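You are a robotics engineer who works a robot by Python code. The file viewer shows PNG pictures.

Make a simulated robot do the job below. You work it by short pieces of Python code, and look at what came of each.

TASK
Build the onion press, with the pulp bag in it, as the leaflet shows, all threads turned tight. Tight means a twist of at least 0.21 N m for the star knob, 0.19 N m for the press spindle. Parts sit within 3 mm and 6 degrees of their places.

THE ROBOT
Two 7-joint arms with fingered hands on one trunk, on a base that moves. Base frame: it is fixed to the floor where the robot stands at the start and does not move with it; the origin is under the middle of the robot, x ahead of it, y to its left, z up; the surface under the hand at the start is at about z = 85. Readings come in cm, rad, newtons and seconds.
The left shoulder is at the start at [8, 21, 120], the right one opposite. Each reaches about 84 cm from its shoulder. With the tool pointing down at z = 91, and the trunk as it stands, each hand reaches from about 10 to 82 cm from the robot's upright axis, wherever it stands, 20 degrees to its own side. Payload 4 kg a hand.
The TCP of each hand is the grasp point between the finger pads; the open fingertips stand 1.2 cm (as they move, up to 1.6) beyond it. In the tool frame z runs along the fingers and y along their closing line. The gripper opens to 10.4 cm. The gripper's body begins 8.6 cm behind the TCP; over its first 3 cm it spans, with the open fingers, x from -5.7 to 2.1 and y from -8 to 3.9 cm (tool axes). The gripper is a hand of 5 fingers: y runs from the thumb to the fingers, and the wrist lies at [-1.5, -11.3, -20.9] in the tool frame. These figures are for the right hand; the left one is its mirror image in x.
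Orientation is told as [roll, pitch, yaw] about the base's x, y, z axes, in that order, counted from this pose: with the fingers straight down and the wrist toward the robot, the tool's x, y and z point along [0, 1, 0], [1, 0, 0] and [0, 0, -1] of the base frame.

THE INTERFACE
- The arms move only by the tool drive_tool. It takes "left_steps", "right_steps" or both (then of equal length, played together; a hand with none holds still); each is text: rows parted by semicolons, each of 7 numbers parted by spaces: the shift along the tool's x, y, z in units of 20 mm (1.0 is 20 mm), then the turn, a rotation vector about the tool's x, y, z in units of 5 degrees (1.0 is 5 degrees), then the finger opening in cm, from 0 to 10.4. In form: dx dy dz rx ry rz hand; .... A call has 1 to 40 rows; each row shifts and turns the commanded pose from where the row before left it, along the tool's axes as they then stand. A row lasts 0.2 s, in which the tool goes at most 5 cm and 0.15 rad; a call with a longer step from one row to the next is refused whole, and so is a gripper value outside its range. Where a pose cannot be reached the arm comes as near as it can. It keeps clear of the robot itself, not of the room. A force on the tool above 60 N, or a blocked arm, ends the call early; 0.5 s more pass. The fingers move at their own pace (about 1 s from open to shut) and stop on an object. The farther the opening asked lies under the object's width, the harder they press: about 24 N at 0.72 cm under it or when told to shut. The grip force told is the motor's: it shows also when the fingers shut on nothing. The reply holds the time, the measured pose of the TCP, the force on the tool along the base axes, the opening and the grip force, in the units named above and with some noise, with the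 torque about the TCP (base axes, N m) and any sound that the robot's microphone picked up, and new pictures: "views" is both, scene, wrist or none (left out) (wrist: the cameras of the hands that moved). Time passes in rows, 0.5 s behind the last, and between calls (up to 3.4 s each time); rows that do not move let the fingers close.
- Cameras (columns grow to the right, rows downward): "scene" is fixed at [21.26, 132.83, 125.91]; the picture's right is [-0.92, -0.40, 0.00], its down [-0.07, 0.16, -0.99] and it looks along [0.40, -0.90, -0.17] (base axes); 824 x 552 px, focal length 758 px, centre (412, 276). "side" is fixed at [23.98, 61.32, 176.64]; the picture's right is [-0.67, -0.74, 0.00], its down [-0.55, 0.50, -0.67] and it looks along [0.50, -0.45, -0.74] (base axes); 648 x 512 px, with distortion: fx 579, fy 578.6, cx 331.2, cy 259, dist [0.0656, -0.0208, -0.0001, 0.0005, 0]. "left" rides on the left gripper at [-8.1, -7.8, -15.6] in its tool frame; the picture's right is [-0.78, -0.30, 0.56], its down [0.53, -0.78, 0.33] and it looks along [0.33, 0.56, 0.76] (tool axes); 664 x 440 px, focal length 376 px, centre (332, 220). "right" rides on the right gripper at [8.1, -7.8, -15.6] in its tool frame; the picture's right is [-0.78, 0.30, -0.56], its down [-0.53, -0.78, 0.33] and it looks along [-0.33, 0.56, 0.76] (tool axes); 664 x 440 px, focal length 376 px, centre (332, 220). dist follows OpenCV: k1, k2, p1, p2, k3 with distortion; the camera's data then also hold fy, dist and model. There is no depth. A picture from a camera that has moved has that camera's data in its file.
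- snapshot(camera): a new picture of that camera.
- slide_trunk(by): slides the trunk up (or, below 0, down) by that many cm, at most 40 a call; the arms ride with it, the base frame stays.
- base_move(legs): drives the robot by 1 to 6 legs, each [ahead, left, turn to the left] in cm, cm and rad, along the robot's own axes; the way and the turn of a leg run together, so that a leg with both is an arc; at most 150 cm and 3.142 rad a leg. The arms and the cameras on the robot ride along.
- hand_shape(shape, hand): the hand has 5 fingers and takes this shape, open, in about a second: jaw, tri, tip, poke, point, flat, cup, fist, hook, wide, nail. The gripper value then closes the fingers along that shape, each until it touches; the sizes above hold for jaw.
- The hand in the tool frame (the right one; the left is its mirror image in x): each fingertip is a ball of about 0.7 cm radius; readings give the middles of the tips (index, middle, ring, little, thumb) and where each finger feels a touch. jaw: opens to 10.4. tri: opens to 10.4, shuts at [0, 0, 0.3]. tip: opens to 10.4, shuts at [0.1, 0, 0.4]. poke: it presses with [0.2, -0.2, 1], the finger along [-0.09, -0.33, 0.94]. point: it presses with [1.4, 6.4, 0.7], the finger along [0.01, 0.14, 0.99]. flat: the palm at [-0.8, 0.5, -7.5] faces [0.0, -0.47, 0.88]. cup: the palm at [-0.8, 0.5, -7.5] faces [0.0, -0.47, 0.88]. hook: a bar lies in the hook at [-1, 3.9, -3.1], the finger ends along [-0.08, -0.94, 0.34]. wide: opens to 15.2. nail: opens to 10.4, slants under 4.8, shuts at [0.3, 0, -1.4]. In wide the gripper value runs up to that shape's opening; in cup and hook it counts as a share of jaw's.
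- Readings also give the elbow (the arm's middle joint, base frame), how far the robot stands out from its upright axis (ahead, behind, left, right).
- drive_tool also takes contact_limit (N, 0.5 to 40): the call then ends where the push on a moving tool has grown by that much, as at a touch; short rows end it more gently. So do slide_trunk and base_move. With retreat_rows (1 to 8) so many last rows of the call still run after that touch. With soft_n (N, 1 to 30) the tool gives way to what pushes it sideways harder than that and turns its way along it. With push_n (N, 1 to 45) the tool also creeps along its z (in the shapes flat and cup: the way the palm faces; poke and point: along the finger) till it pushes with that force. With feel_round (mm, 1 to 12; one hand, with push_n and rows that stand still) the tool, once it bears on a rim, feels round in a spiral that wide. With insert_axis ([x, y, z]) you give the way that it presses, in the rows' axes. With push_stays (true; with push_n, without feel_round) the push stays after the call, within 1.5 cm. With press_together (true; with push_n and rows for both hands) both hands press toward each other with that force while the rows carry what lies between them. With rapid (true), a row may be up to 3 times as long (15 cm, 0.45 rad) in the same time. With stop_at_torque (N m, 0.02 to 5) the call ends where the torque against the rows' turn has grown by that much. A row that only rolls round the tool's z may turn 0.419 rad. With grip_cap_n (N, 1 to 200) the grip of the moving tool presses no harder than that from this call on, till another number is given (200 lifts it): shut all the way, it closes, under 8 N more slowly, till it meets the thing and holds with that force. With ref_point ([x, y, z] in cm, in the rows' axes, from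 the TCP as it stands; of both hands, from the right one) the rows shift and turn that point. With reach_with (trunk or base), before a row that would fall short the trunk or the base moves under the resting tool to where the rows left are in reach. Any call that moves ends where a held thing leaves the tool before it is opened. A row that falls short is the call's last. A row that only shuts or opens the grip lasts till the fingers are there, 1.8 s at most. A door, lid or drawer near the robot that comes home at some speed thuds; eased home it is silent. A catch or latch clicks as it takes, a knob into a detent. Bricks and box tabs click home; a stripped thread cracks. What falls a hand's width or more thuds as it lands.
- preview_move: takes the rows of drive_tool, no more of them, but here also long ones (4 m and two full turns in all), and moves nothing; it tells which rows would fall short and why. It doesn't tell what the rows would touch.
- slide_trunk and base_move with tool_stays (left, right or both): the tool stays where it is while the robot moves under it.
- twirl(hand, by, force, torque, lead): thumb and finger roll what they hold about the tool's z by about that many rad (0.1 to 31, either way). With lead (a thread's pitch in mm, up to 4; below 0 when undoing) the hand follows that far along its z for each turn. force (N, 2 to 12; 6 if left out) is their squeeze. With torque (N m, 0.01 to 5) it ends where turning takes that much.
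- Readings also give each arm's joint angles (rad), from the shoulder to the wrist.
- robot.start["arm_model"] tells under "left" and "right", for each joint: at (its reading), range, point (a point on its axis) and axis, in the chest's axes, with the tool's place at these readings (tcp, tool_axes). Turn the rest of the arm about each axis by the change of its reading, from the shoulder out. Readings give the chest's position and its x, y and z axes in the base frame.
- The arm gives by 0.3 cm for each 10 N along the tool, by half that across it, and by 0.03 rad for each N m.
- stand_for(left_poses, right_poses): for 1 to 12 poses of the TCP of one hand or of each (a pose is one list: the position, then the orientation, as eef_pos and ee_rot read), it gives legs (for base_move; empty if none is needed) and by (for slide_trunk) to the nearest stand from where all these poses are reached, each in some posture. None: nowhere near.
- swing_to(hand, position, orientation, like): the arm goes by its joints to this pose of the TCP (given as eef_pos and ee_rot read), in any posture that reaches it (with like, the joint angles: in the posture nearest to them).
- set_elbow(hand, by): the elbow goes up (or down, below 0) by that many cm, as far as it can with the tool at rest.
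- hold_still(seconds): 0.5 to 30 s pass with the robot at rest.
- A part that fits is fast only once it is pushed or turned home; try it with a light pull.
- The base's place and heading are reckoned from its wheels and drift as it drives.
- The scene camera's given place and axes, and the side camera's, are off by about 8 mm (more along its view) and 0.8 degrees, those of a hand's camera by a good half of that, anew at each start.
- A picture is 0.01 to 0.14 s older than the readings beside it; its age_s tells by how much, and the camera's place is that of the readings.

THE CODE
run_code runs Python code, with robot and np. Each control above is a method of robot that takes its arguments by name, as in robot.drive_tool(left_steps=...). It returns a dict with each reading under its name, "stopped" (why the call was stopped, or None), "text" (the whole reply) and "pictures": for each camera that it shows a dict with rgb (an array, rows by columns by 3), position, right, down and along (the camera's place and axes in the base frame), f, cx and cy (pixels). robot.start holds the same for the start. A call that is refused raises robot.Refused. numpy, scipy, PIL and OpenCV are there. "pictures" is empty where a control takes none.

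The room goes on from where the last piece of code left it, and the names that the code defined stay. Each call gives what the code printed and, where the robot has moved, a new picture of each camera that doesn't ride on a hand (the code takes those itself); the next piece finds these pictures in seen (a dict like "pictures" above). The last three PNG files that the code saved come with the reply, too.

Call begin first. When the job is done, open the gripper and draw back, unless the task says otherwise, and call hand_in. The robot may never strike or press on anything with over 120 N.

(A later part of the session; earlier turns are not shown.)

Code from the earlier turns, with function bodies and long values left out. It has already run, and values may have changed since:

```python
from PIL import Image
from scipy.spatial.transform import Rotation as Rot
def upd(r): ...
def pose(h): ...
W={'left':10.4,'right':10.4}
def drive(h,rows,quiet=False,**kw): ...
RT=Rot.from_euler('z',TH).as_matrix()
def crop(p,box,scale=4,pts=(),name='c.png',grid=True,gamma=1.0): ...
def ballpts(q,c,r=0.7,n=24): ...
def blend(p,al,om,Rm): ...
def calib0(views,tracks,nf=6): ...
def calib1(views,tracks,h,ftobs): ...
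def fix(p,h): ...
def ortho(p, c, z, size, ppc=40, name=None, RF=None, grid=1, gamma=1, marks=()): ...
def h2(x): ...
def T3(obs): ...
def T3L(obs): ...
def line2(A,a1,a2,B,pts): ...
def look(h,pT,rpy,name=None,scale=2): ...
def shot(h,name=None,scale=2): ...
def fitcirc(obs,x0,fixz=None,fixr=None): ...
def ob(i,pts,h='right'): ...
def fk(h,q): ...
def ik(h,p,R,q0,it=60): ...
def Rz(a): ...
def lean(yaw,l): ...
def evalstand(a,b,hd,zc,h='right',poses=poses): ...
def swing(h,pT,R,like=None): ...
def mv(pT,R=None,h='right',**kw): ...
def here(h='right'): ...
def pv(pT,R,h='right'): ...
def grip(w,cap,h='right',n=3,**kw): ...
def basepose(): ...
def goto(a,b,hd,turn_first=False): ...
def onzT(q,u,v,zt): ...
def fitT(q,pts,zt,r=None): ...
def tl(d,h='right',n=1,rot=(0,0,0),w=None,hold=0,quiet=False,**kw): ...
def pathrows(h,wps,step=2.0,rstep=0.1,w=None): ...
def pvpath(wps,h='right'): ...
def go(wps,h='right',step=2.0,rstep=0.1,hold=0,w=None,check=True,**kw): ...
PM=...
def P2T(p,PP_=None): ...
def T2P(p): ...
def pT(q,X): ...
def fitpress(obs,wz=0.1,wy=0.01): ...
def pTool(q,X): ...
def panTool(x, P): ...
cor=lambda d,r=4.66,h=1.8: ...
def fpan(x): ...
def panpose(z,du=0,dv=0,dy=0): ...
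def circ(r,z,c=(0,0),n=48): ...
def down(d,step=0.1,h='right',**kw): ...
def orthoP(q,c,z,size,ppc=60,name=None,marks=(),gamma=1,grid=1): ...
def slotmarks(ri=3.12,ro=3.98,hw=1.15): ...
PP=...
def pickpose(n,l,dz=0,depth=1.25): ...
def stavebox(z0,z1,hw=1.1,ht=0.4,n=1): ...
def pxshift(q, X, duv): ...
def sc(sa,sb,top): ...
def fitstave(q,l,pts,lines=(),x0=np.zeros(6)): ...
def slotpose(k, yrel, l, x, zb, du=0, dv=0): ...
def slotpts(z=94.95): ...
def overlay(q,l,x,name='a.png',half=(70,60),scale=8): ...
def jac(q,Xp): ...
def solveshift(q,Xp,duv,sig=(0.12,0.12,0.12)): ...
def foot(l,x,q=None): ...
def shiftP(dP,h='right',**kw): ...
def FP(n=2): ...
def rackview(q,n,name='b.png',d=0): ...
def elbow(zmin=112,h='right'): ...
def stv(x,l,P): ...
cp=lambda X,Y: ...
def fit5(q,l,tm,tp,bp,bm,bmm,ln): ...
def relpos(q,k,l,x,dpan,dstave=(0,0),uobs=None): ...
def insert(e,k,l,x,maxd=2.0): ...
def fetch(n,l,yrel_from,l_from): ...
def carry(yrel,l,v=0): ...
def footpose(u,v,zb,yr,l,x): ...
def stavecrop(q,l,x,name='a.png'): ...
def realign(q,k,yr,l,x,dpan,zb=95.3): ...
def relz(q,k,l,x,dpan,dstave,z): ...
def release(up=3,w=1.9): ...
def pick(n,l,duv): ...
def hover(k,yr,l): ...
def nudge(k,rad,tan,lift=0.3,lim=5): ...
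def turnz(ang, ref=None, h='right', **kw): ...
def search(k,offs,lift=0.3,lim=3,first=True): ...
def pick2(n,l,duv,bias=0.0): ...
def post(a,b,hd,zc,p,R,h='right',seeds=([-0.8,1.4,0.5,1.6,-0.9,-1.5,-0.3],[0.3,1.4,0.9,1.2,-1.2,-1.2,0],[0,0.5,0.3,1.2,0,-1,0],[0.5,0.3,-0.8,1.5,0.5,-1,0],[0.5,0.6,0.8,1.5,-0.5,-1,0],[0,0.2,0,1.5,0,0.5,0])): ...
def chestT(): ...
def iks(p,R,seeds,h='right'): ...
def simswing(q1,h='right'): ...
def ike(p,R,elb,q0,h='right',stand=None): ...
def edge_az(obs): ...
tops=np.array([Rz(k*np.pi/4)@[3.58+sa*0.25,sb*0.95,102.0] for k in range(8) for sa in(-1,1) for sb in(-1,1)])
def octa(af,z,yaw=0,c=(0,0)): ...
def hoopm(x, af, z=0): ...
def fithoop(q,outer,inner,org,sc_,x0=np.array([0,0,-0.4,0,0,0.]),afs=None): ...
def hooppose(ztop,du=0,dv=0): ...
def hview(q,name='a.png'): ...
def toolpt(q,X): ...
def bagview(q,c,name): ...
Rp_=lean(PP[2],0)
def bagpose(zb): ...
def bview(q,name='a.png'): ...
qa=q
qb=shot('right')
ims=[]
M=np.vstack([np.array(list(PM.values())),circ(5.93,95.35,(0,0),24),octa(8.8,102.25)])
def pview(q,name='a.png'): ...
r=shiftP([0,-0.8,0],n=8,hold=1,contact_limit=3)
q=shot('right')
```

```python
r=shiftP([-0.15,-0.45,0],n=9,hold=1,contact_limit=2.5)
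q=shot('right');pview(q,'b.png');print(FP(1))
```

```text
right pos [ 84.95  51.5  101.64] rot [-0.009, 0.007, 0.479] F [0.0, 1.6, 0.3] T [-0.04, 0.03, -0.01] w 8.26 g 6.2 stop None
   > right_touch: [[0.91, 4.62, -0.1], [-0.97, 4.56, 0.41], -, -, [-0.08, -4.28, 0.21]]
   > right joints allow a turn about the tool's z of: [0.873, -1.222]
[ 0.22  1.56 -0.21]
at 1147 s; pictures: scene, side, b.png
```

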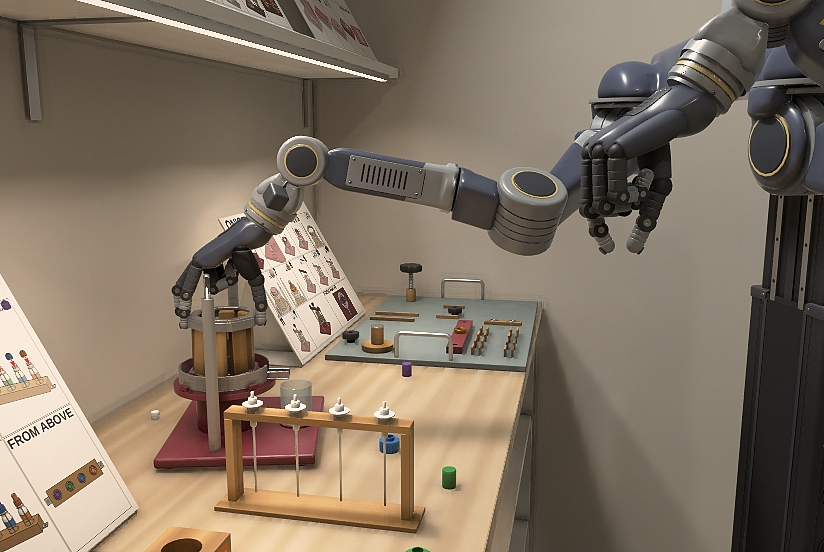

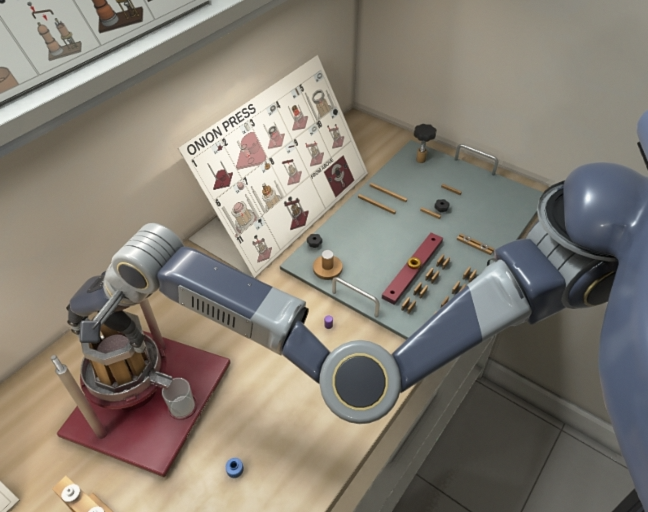

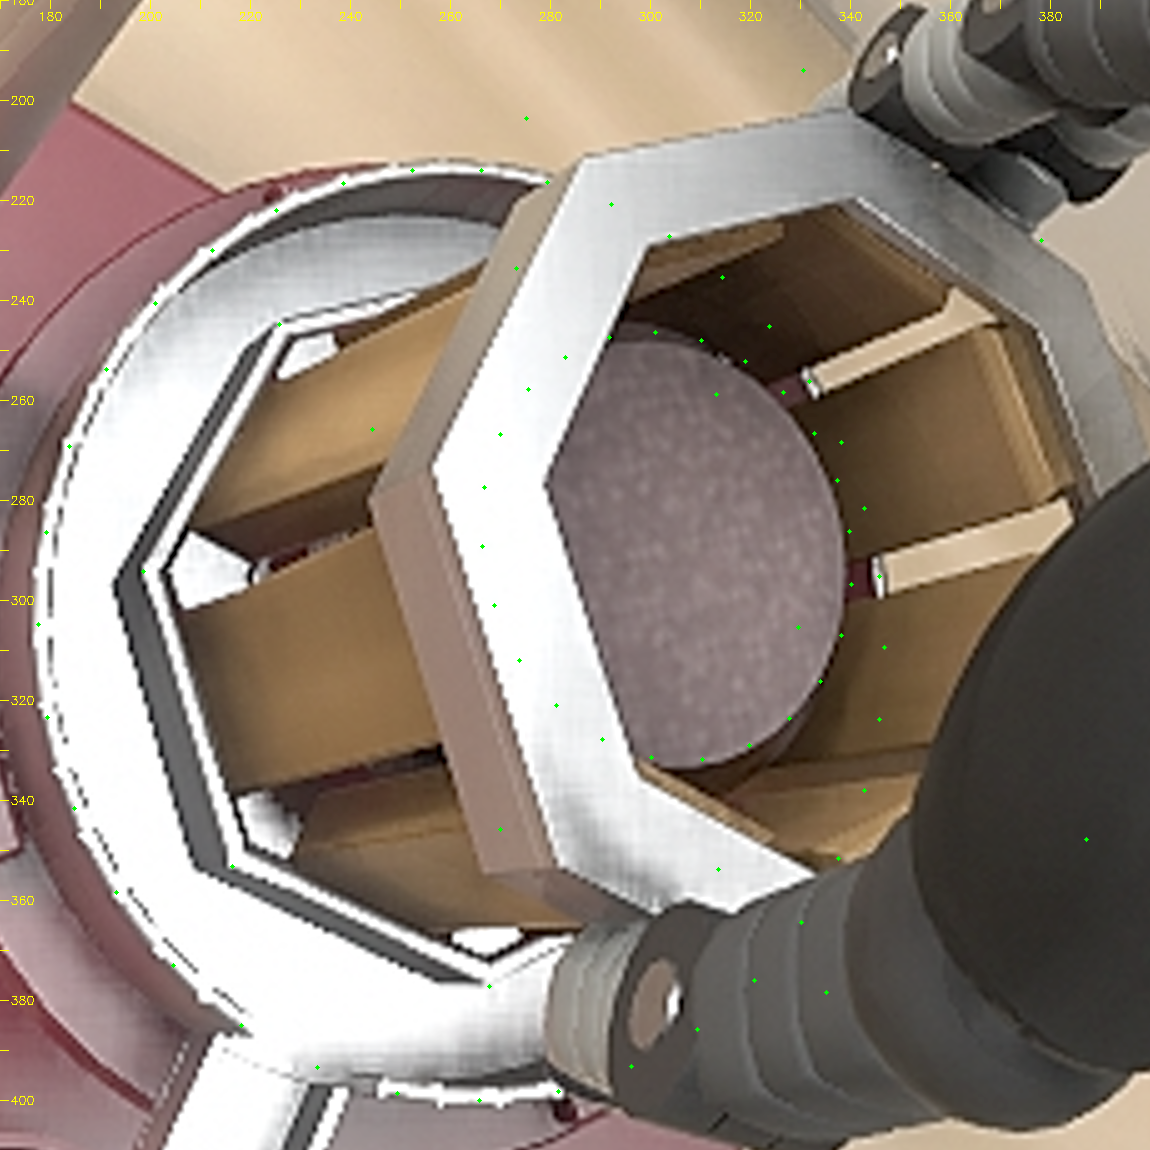

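```python
r=shiftP([0,0.3,0.05],n=4,hold=1,quiet=True)
r=down(0.4,step=0.04,contact_limit=1.5);print(FP(1))
r=shiftP([0,0.52,0],n=8,hold=1,contact_limit=3)
q=shot('right');pview(q,'b.png');print(FP(1))
```

```text
right pos [ 84.94  51.69 101.69] rot [-0.009, 0.009, 0.479] F [-0.4, 0.6, 1.4] T [-0.01, 0.0, 0.05] w 8.34 g 6.3 stop stopped in row 7 (right hand): the force on the tool changed by as much as was asked; the commanded pose now lies on the row's line, as far along as the tool got
   > right_touch: [[0.87, 4.46, -0.16], [-0.89, 4.46, 0.45], -, -, [-0.1, -4.15, 0.1]]
   > right joints allow a turn about the tool's z of: [0.873, -1.222]
   > stopped in row 7 (right hand): the force on the tool changed by as much as was asked; the commanded pose now lies on the row's line, as far along as the tool got
[-0.04 -0.07  0.57]
right pos [ 84.79  52.17 101.75] rot [-0.009, 0.009, 0.481] F [0.4, -0.1, 2.2] T [-0.01, 0.05, 0.03] w 8.35 g 5.9 stop None
   > right_touch: [[0.91, 4.55, -0.1], [-0.83, 4.43, 0.37], -, -, [-0.06, -4.21, 0.09]]
   > right joints allow a turn about the tool's z of: [0.873, -1.222]
[ 0.08 -0.2   1.94]
at 1155 s; pictures: scene, side, b.png
```

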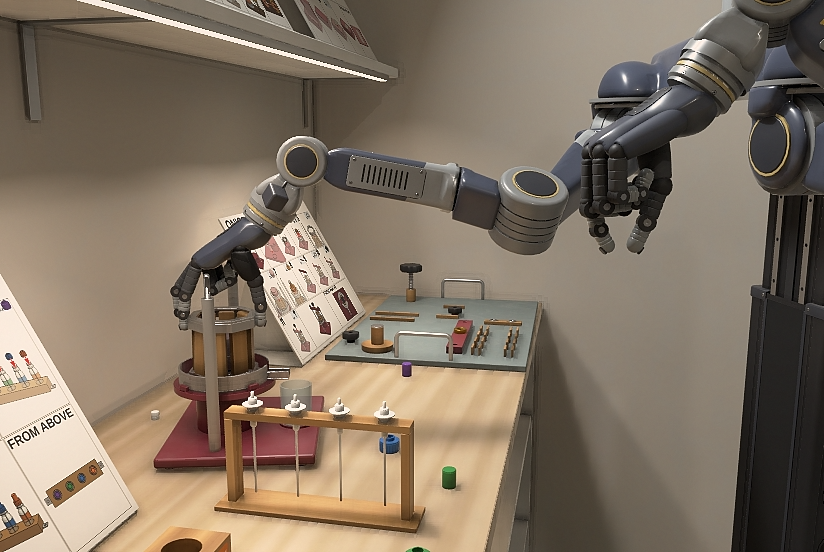

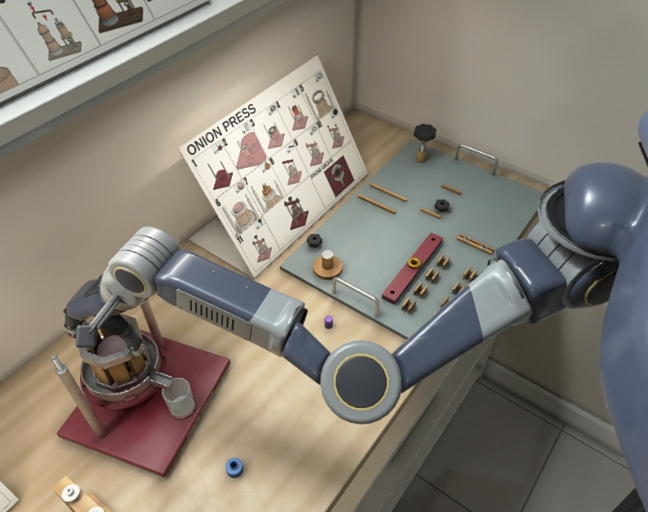

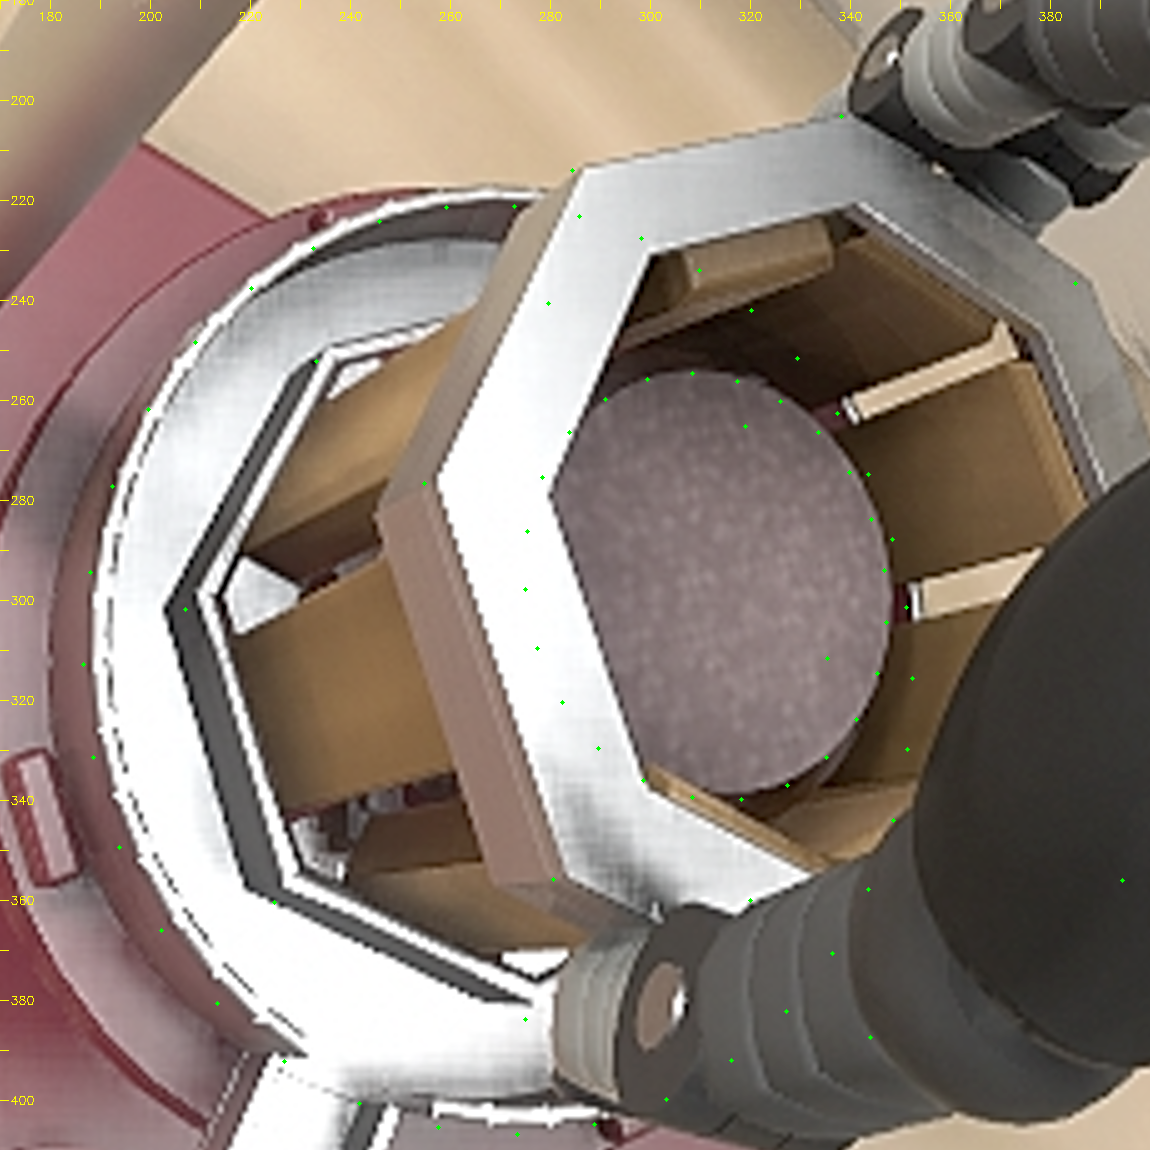

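```python
r=shiftP([0.1,0.02,0.03],n=3,hold=1,quiet=True)
r=tl([0,0,0],w=10.4,hold=3,quiet=True)
r=down(-4,step=0.6,contact_limit=3,quiet=True)
r=go([(P2T([1,-3,110]),Rp_)],quiet=True,hold=1,w=7)
qa=shot('right')
r=go([(P2T([-5,2,108]),lean(PP[2]-0.7,0))],quiet=True,hold=1)
qb=shot('right')
def topviews(views,zs,name='a.png'):
    ims=[]
    for qq in views: ims.append(np.hstack([orthoP(qq,(0,0),z,13,38,marks=m[:,:2],gamma=0.8) for z,m in zs]))
    Image.fromarray(np.vstack(ims)).save(name)
topviews((qa,qb),[(95.35,circ(5.93,0,(0,0),36)),(102.25,octa(8.8,0)),(99.5,circ(2.425,0,(0,0),24))])
orthoP(qa,(0,0),102.0,9,110,'b.png',marks=tops[:,:2],gamma=0.7)
```

```text
every row is in reach
every row is in reach
at 1164 s; pictures: scene, side, a.png, b.png
```

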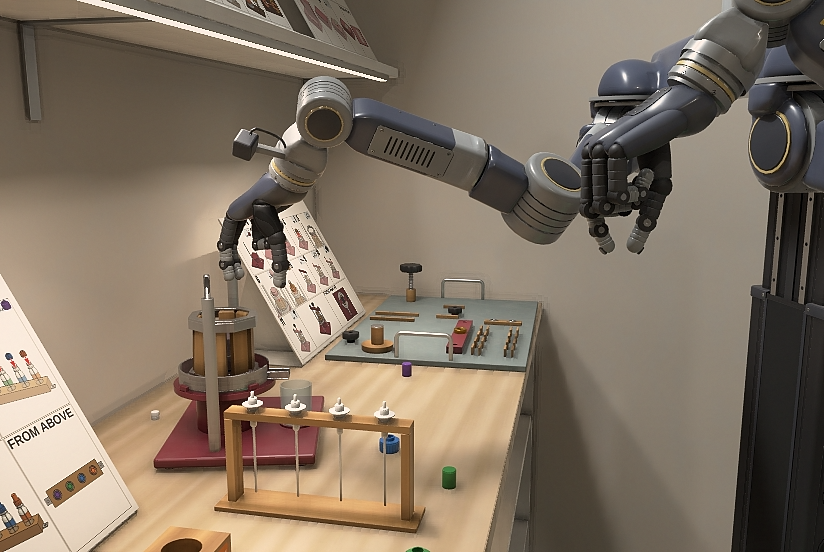

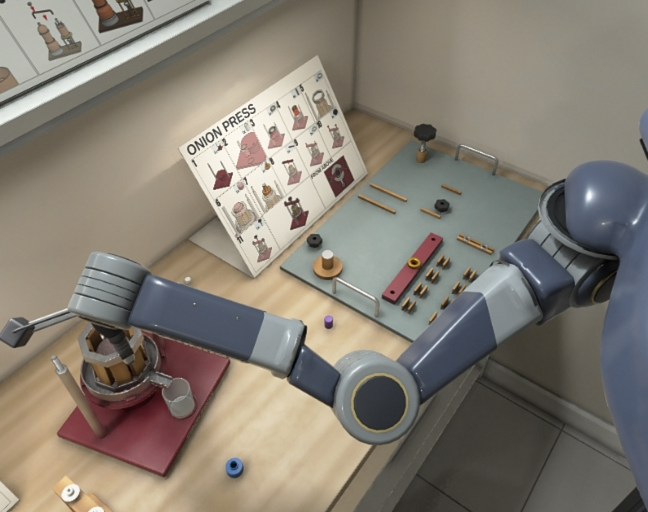

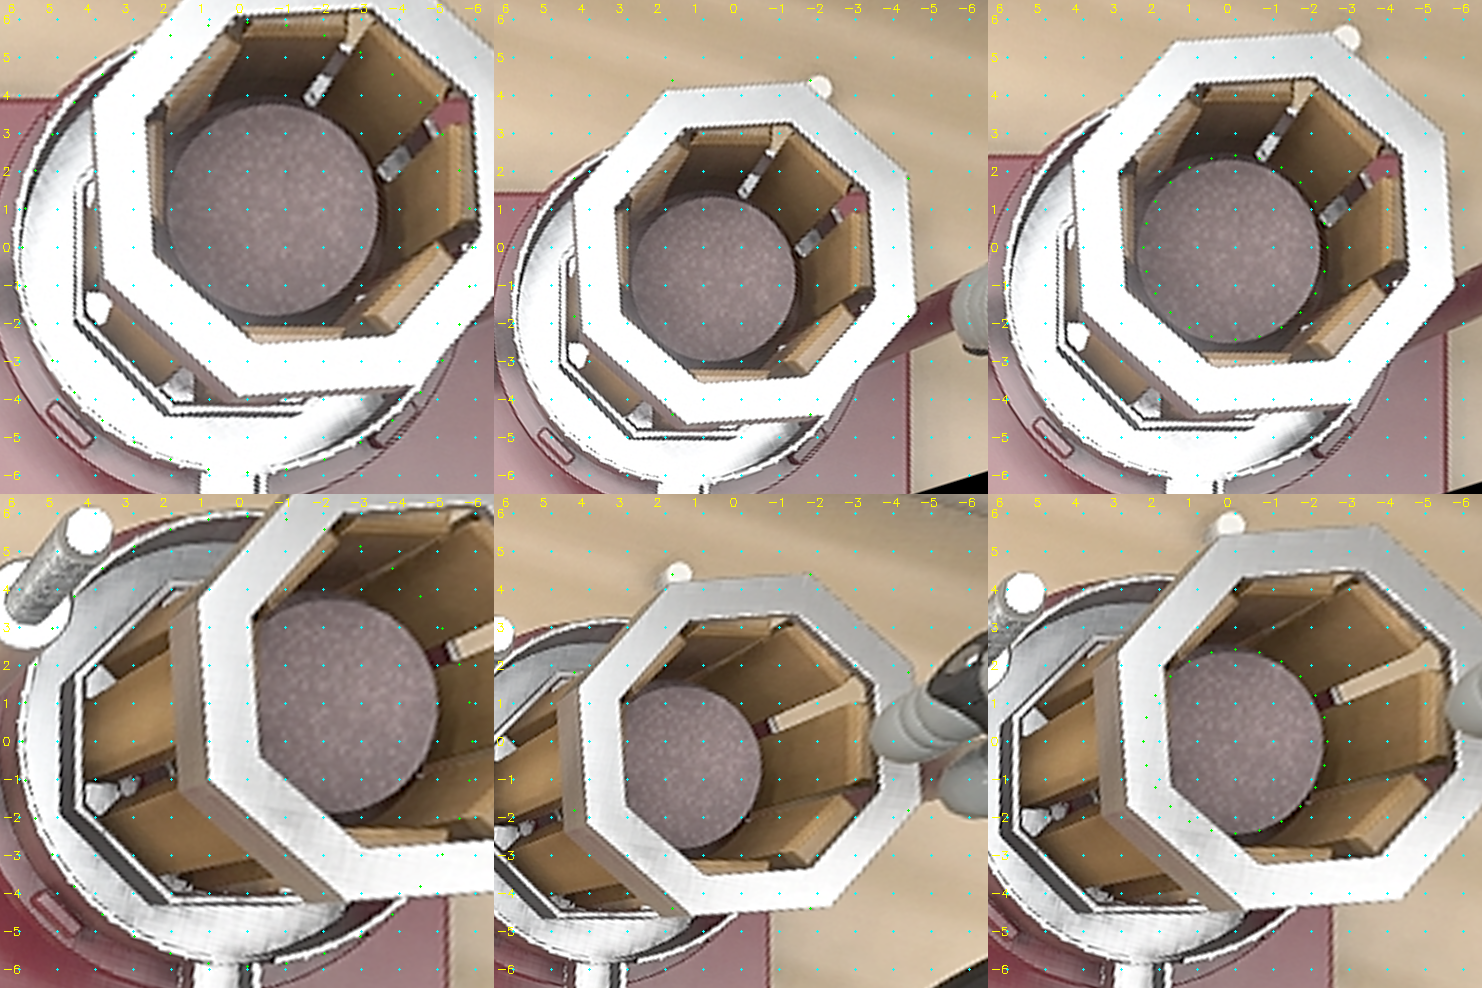

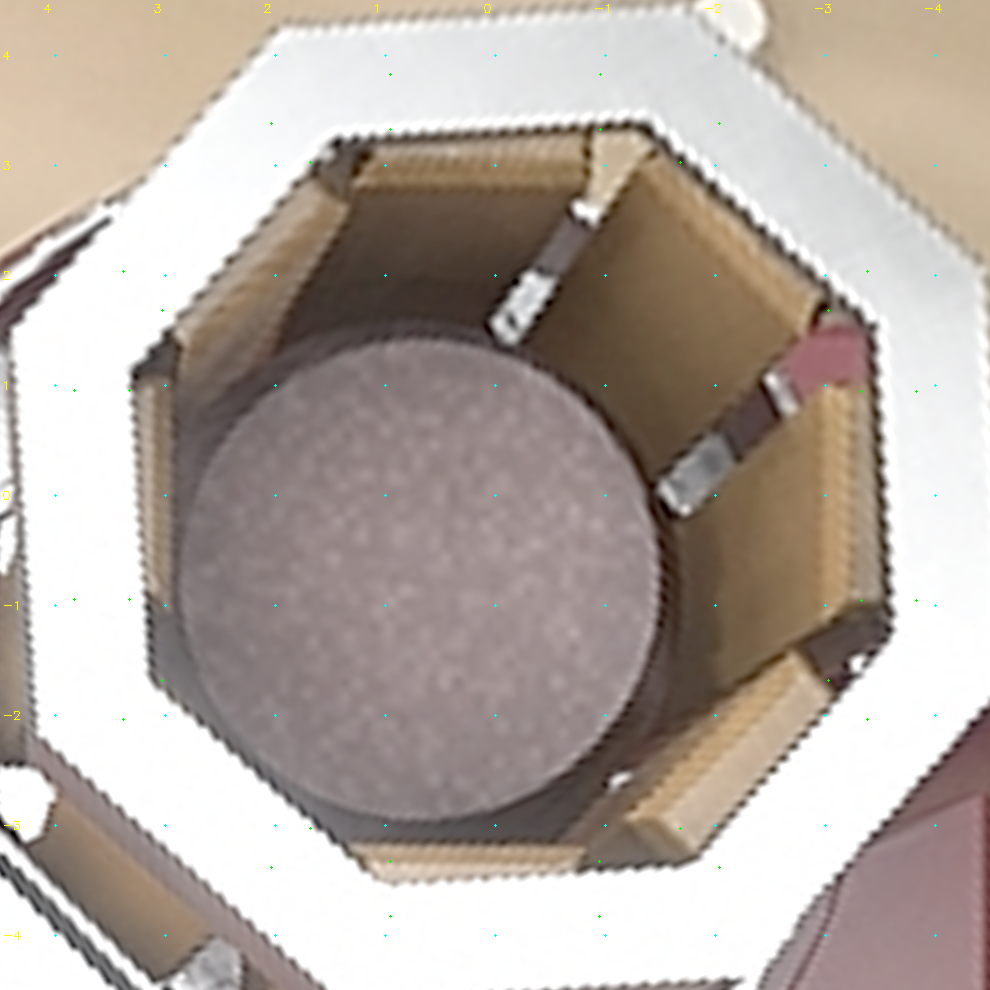

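```python
r=go([(P2T([-4,0,109]),Rp_)],quiet=True)
r=upd(robot.hand_shape(shape='poke',hand='right'));W['right']=0;print(r['right_fingertips'])
Rk=lean(PP[2],0)@Rot.from_euler('x',-0.33).as_matrix();print(Rz(-PP[2])@Rk@[-0.09,-0.33,0.94])
tip=np.array([0.24,0.47,0.5])
r=go([(P2T([0,0,105])-Rk@tip,Rk),(P2T([0,0,101.3])-Rk@tip,Rk)],step=0.7,contact_limit=2.5,hold=1)
q=shot('right');pview(q,'a.png');print(toolpt(q,tip),jac(q,[0,0,101.3]))
```

```text
every row is in reach
[[0.26, 0.37, 0.43], [-0.9, -0.42, -4.46], [-2.54, -0.72, -4.97], [-3.91, -0.89, -5.66], [1.06, -0.12, -3.79]]
[-0.01 -0.09 -1.  ]
every row is in reach
right pos [ 84.68  51.54 101.49] rot [-0.002, -0.33, 0.485] F [-0.9, 0.3, 0.4] T [-0.01, 0.0, -0.03] w 0.01 g 0.1 stop None
   > right joints allow a turn about the tool's z of: [1.396, -1.92]
[  0.1   -0.03 101.14] [[  2.11 -14.61  11.49]
 [-13.96  -9.02  -8.96]]
at 1172 s; pictures: scene, side, a.png
```

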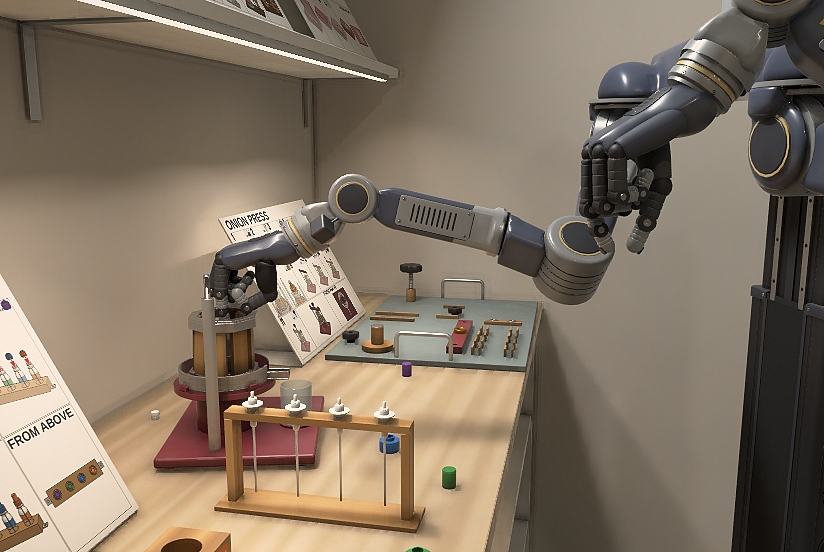

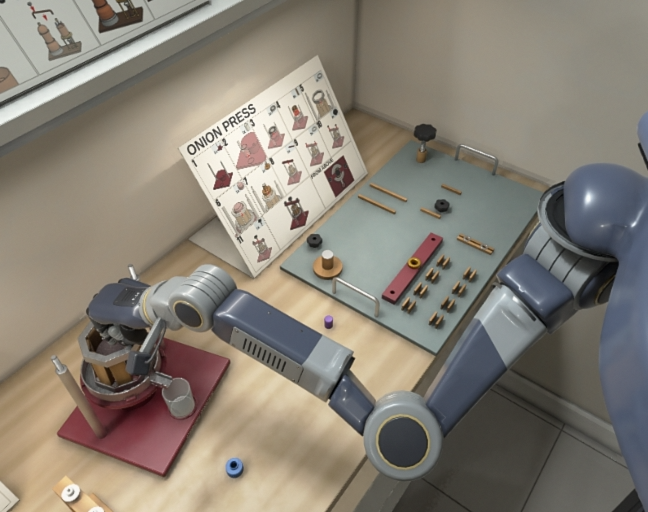

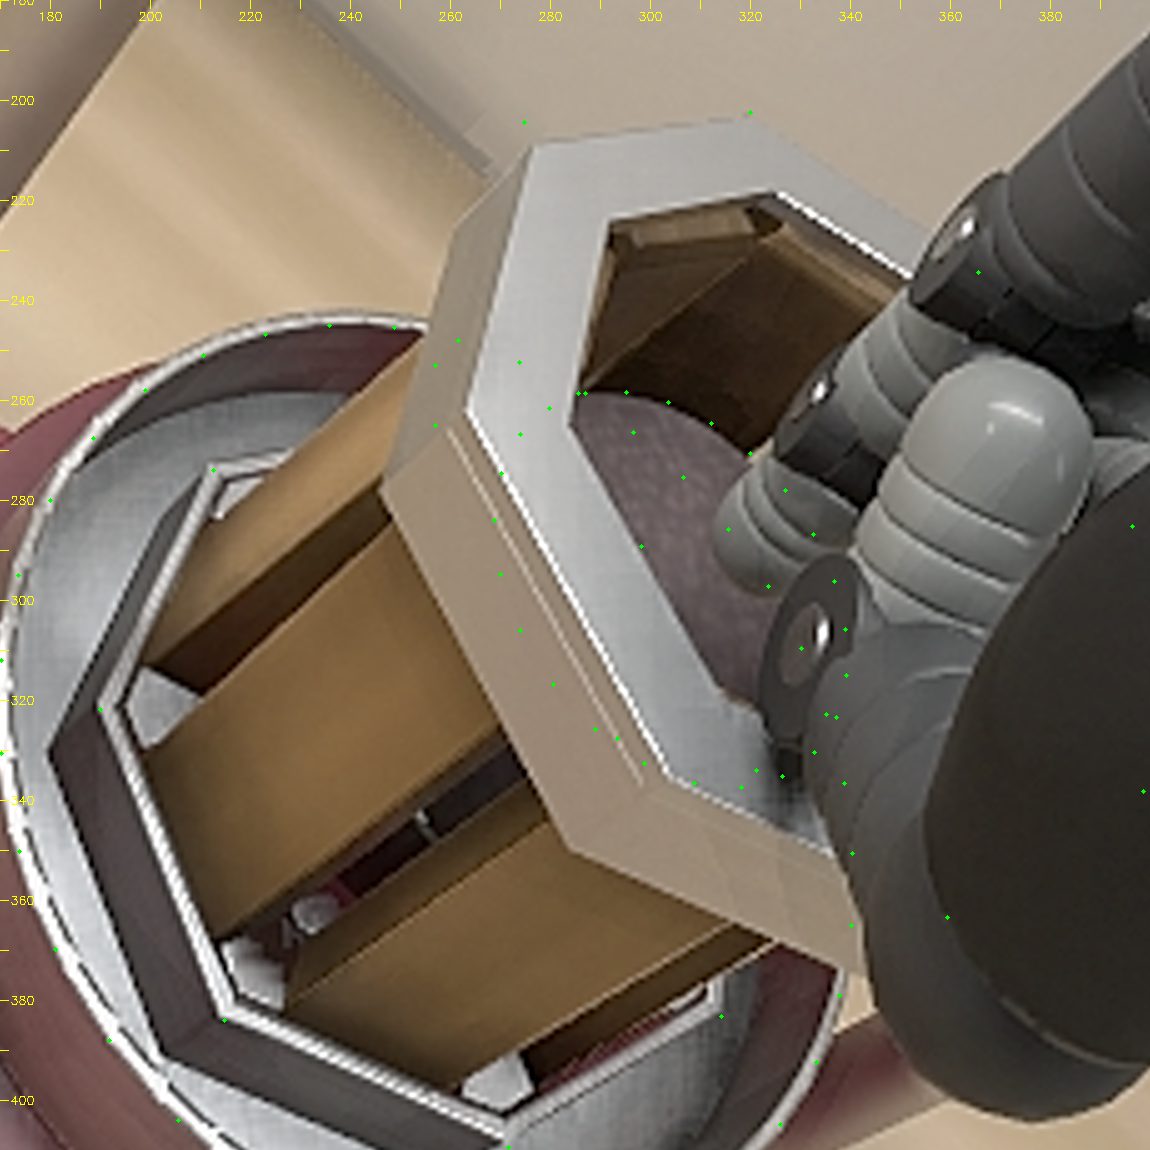

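```python
r=down(-0.3,quiet=True)
def outback(k,rad):
    d=Rz(k*np.pi/4)@[1,0,0];p,R=pose('right');u=R.T@RT@Rz(PP[2])@d
    steps=[0.5,0.5,0.5]+[(rad-1.5)/6]*6+[0,0]+[-rad/4]*4
    r=drive('right',[list(u*s/2)+[0,0,0,0] for s in steps],True,contact_limit=2.5);print(k,r['stopped']);return r
for kk,rad in ((5,2.5),(2,2.5),(1,2.42),(0,2.4),(6,2.45)):
    r=outback(kk,rad)
    if r['stopped']: break
print(toolpt(shot('right'),tip))
if not r['stopped']:
    r=down(-4,step=0.8,quiet=True)
    r=go([(P2T([1,-3,110]),Rp_)],quiet=True,hold=1)
    qa=shot('right')
    topviews((qa,),[(95.35,circ(5.93,0,(0,0),36)),(102.25,octa(8.8,0)),(99.5,circ(2.425,0,(0,0),24))])
    orthoP(qa,(0,0),102.0,9,110,'b.png',marks=tops[:,:2],gamma=0.7)
```

```text
5 None
2 None
1 None
0 None
6 None
[ -0.06   0.1  101.45]
every row is in reach
at 1195 s; pictures: scene, side, a.png, b.png
```

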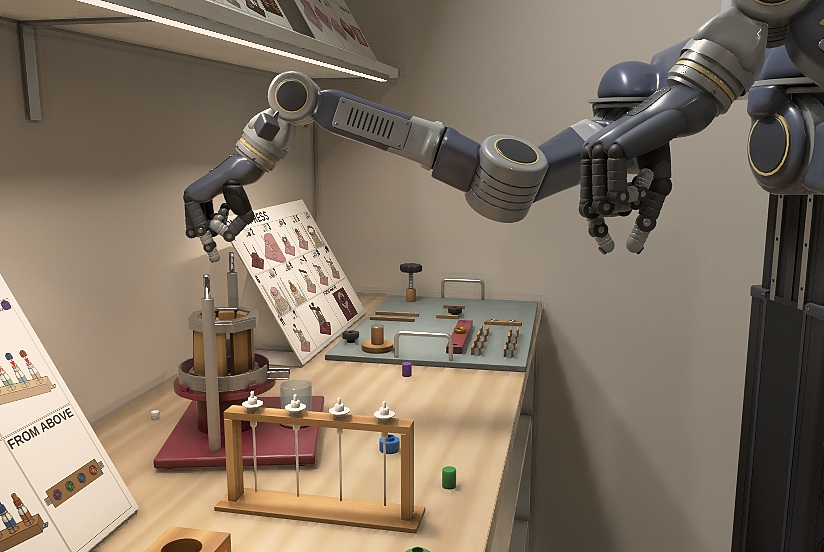

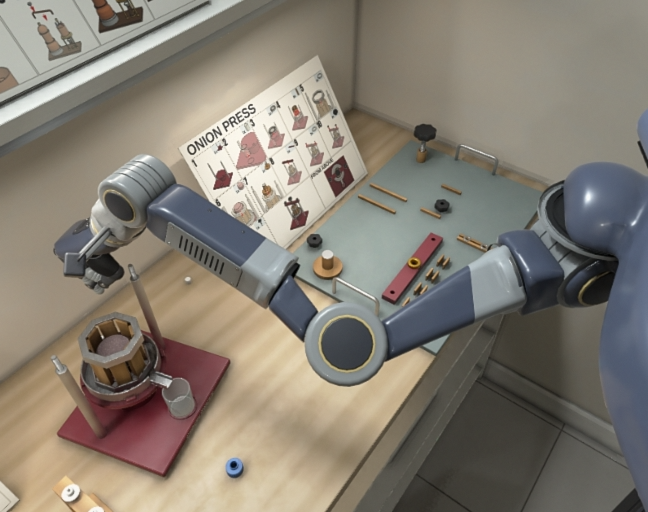

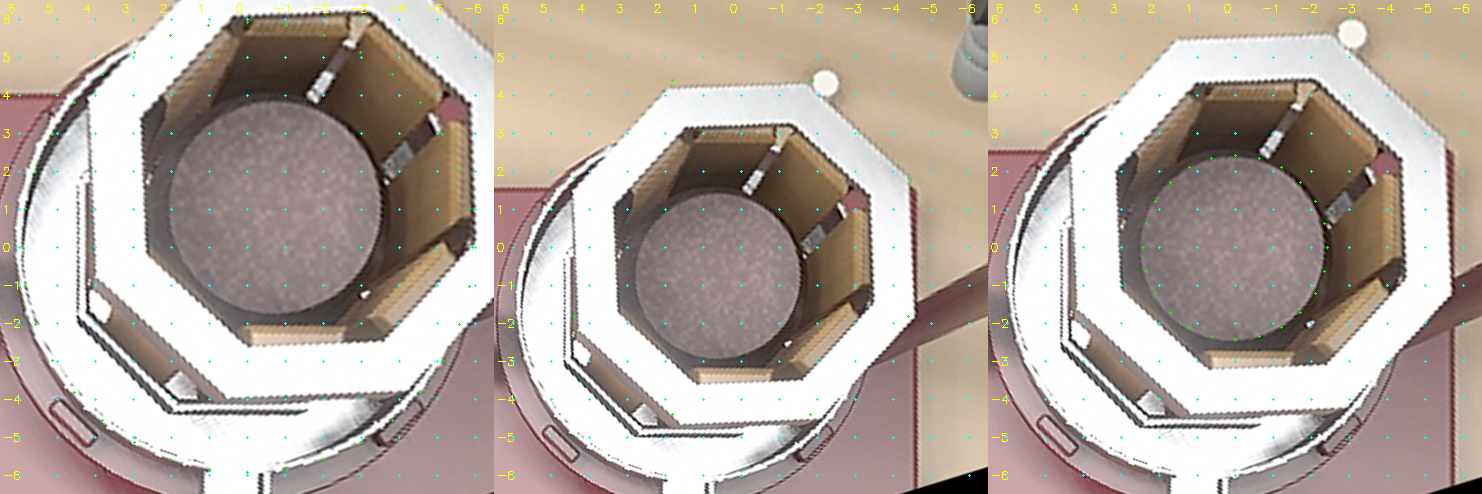

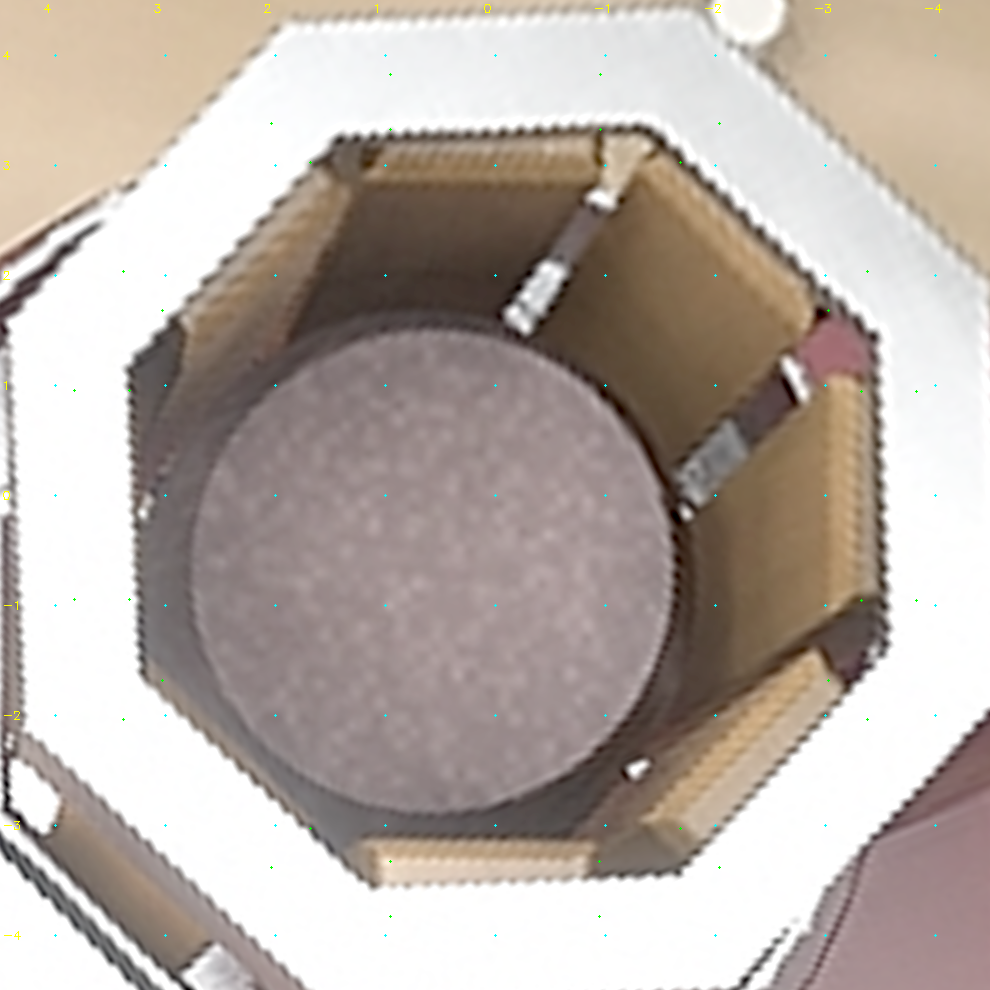

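```python
r=go([(P2T([-10,-3,110]),Rp_),([78,8,106],lean(0.1,0))],quiet=True)
r=upd(robot.hand_shape(shape='tri',hand='right'));W['right']=r['right_width']
r=go([([80,-13,99],lean(-0.1,0))],w=4.0,hold=1,quiet=True);elbow(108)
qa=shot('right');ia=qa['i']
r=go([([79,-6,95],lean(-0.6,-0.5))],hold=1,quiet=True);elbow(108)
qb=shot('right','b.png');ib=qb['i']
Image.fromarray(np.vstack([np.hstack([ortho(qq,(84,-9),z,9,60) for z in (90.7,87.1)]) for qq in (qa,qb)])).save('a.png')
```

```text
every row is in reach
every row is in reach
joints [-0.152, 1.079, 1.443, 1.92, -0.545, -1.56, -1.082] elbow [ 61.54  14.32 111.17]
every row is in reach
joints [-0.724, 0.962, 1.433, 1.667, -1.522, -1.15, 0.059] elbow [ 49.1   21.78 107.8 ]
at 1207 s; pictures: scene, side, b.png, a.png
```

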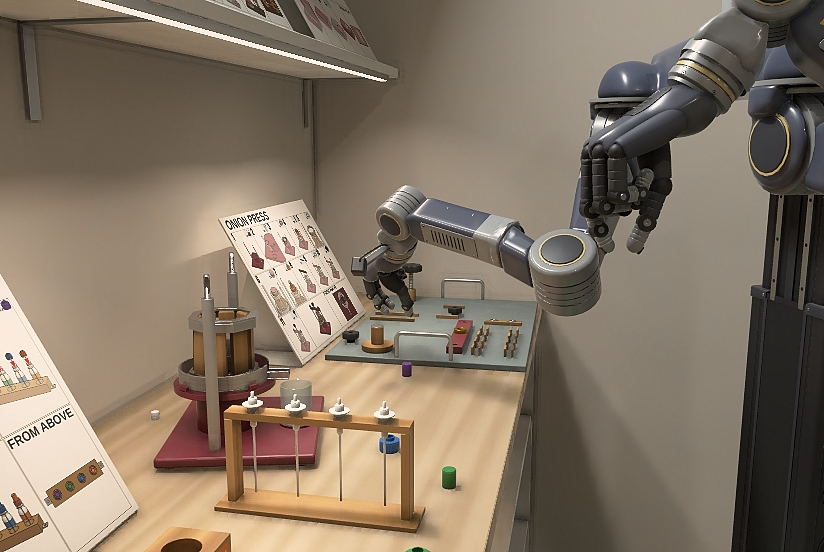

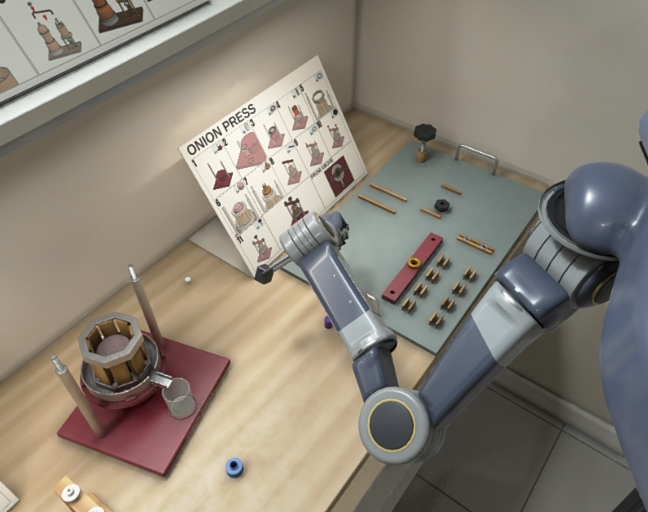

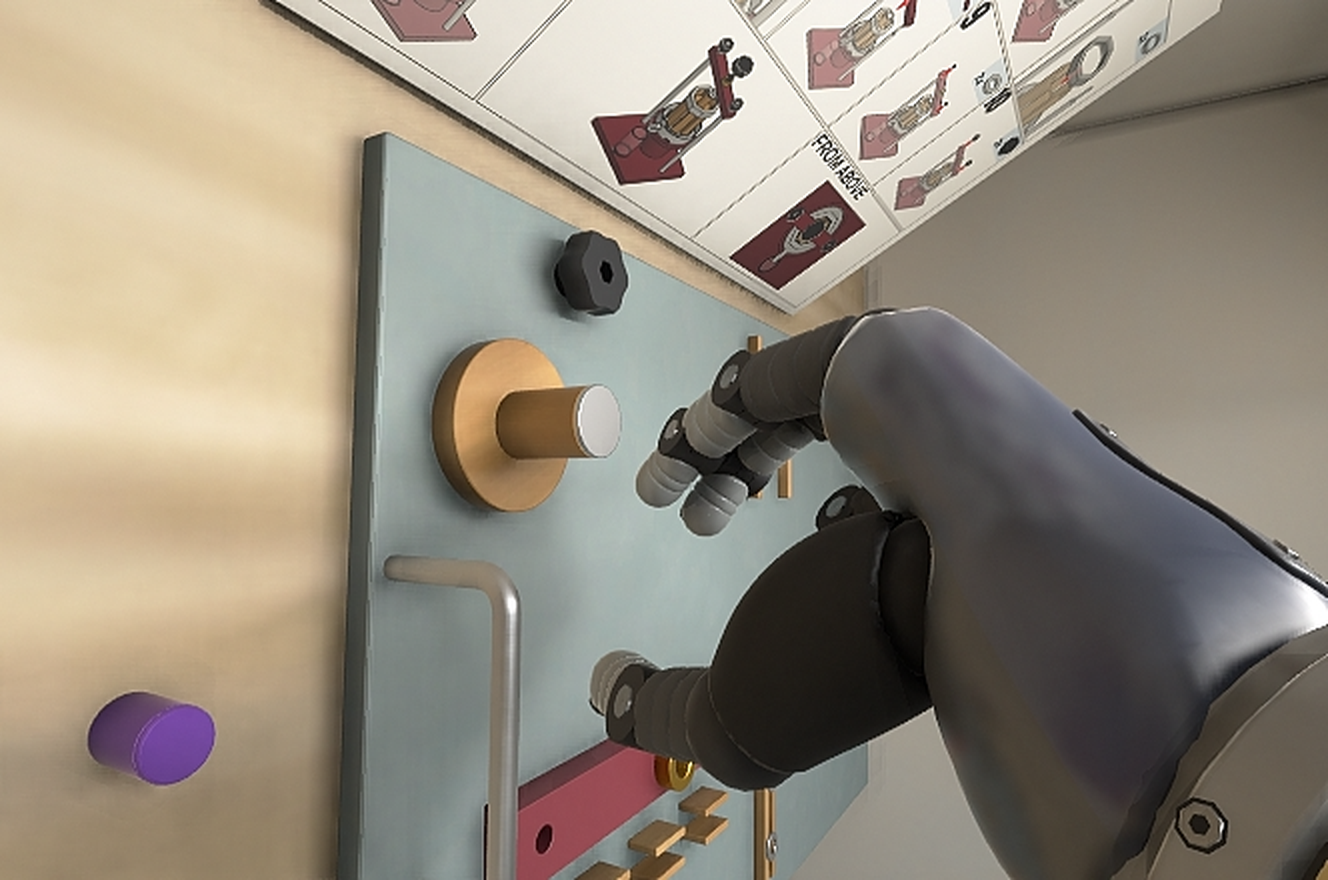

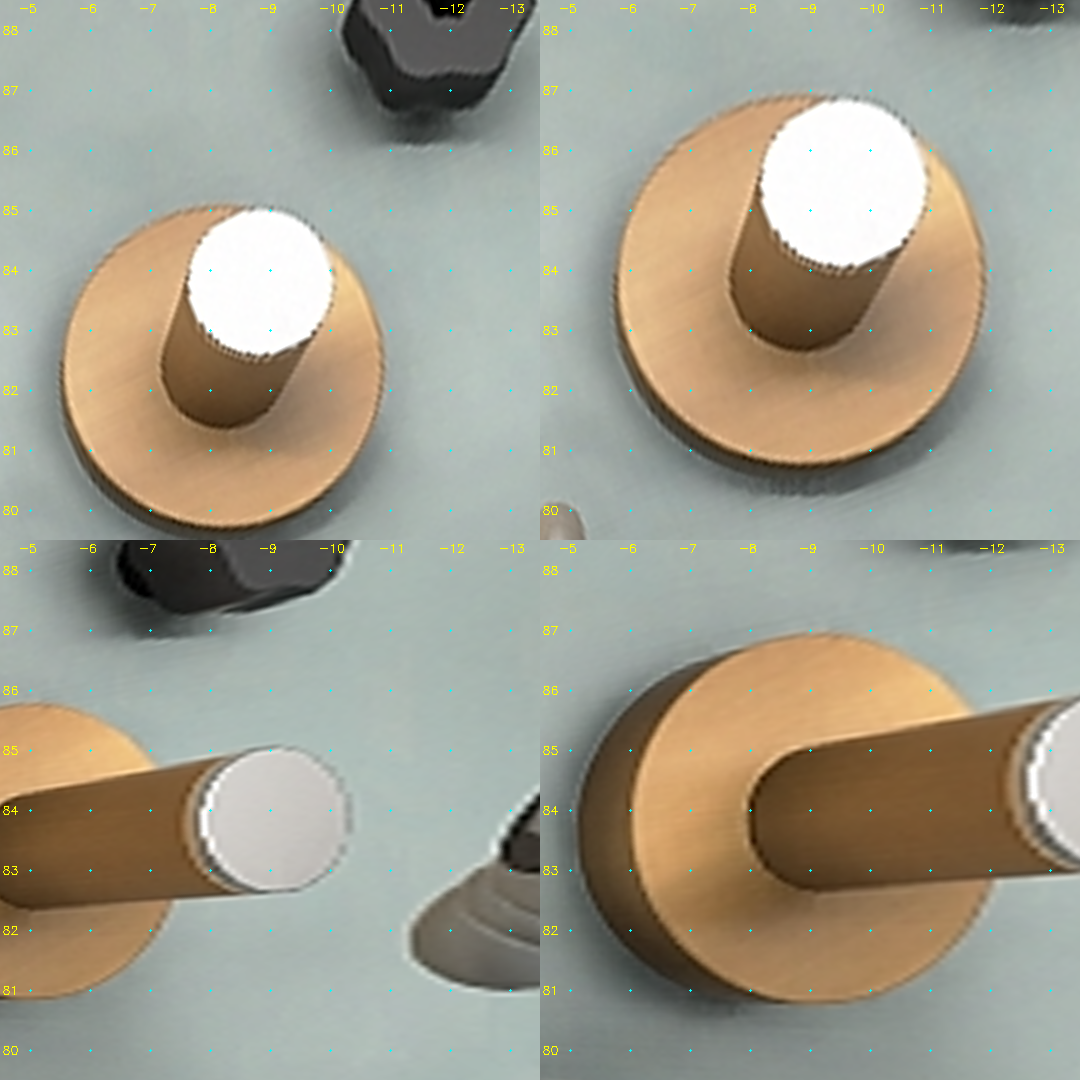

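```python
PG=np.array([83.83,-8.85,89.85]);Rb=lean(0.1,0);GT=np.array([0,-0.1,0.33])
r=go([([82,-8,96],lean(-0.1,-0.1)),(PG+[0,0,4]-Rb@GT,Rb)],w=3.8,quiet=True);elbow(108)
r=go([(PG-Rb@GT,Rb)],step=0.6,contact_limit=3,hold=1,quiet=True);assert not r['stopped']
qg=shot('right')
r=grip(0,5,n=4);r=grip(0,11,n=2,quiet=True)
r=down(-4,step=0.6);print(FP(2))
q=shot('right')
def plview(q,c,name):
    crop(q,(220,220,380,380),6,pTool(q,np.vstack([circ(1.2,c[2],c[:2],16),circ(3.02,c[2]+3.6,c[:2],36),circ(3.02,c[2]+4.75,c[:2],36)])),name=name)
plview(qg,GT+[0,0,-1.05],'a.png');plview(q,GT+[0,0,-1.05],'b.png')
```

```text
every row is in reach
joints [-0.216, 1.04, 1.518, 1.754, -0.452, -1.454, -1.173] elbow [ 59.99  15.33 110.05]
every row is in reach
right pos [84.03  8.51 90.23] rot [0.006, -0.004, 0.303] F [0.3, 0.6, 0.8] T [0.02, 0.04, -0.01] w 1.45 g 3.8 stop None
   > right_touch: [[0.61, 1.02, 0.48], [-0.58, 0.93, 0.44], -, -, [0.11, -1.26, 0.29]]
   > right joints allow a turn about the tool's z of: [3.491, -2.443]
right pos [84.01  8.47 94.25] rot [0.001, 0.004, 0.305] F [0.4, 0.3, -0.6] T [-0.02, 0.02, 0.01] w 1.38 g 11.0 stop None
   > right_touch: [[0.74, 0.85, 0.57], [-0.45, 0.97, 0.28], -, -, [-0.1, -1.3, 0.29]]
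   > right joints allow a turn about the tool's z of: [3.491, -2.269]
[ 0.17  0.09 -0.45]
at 1219 s; pictures: scene, side, a.png, b.png
```

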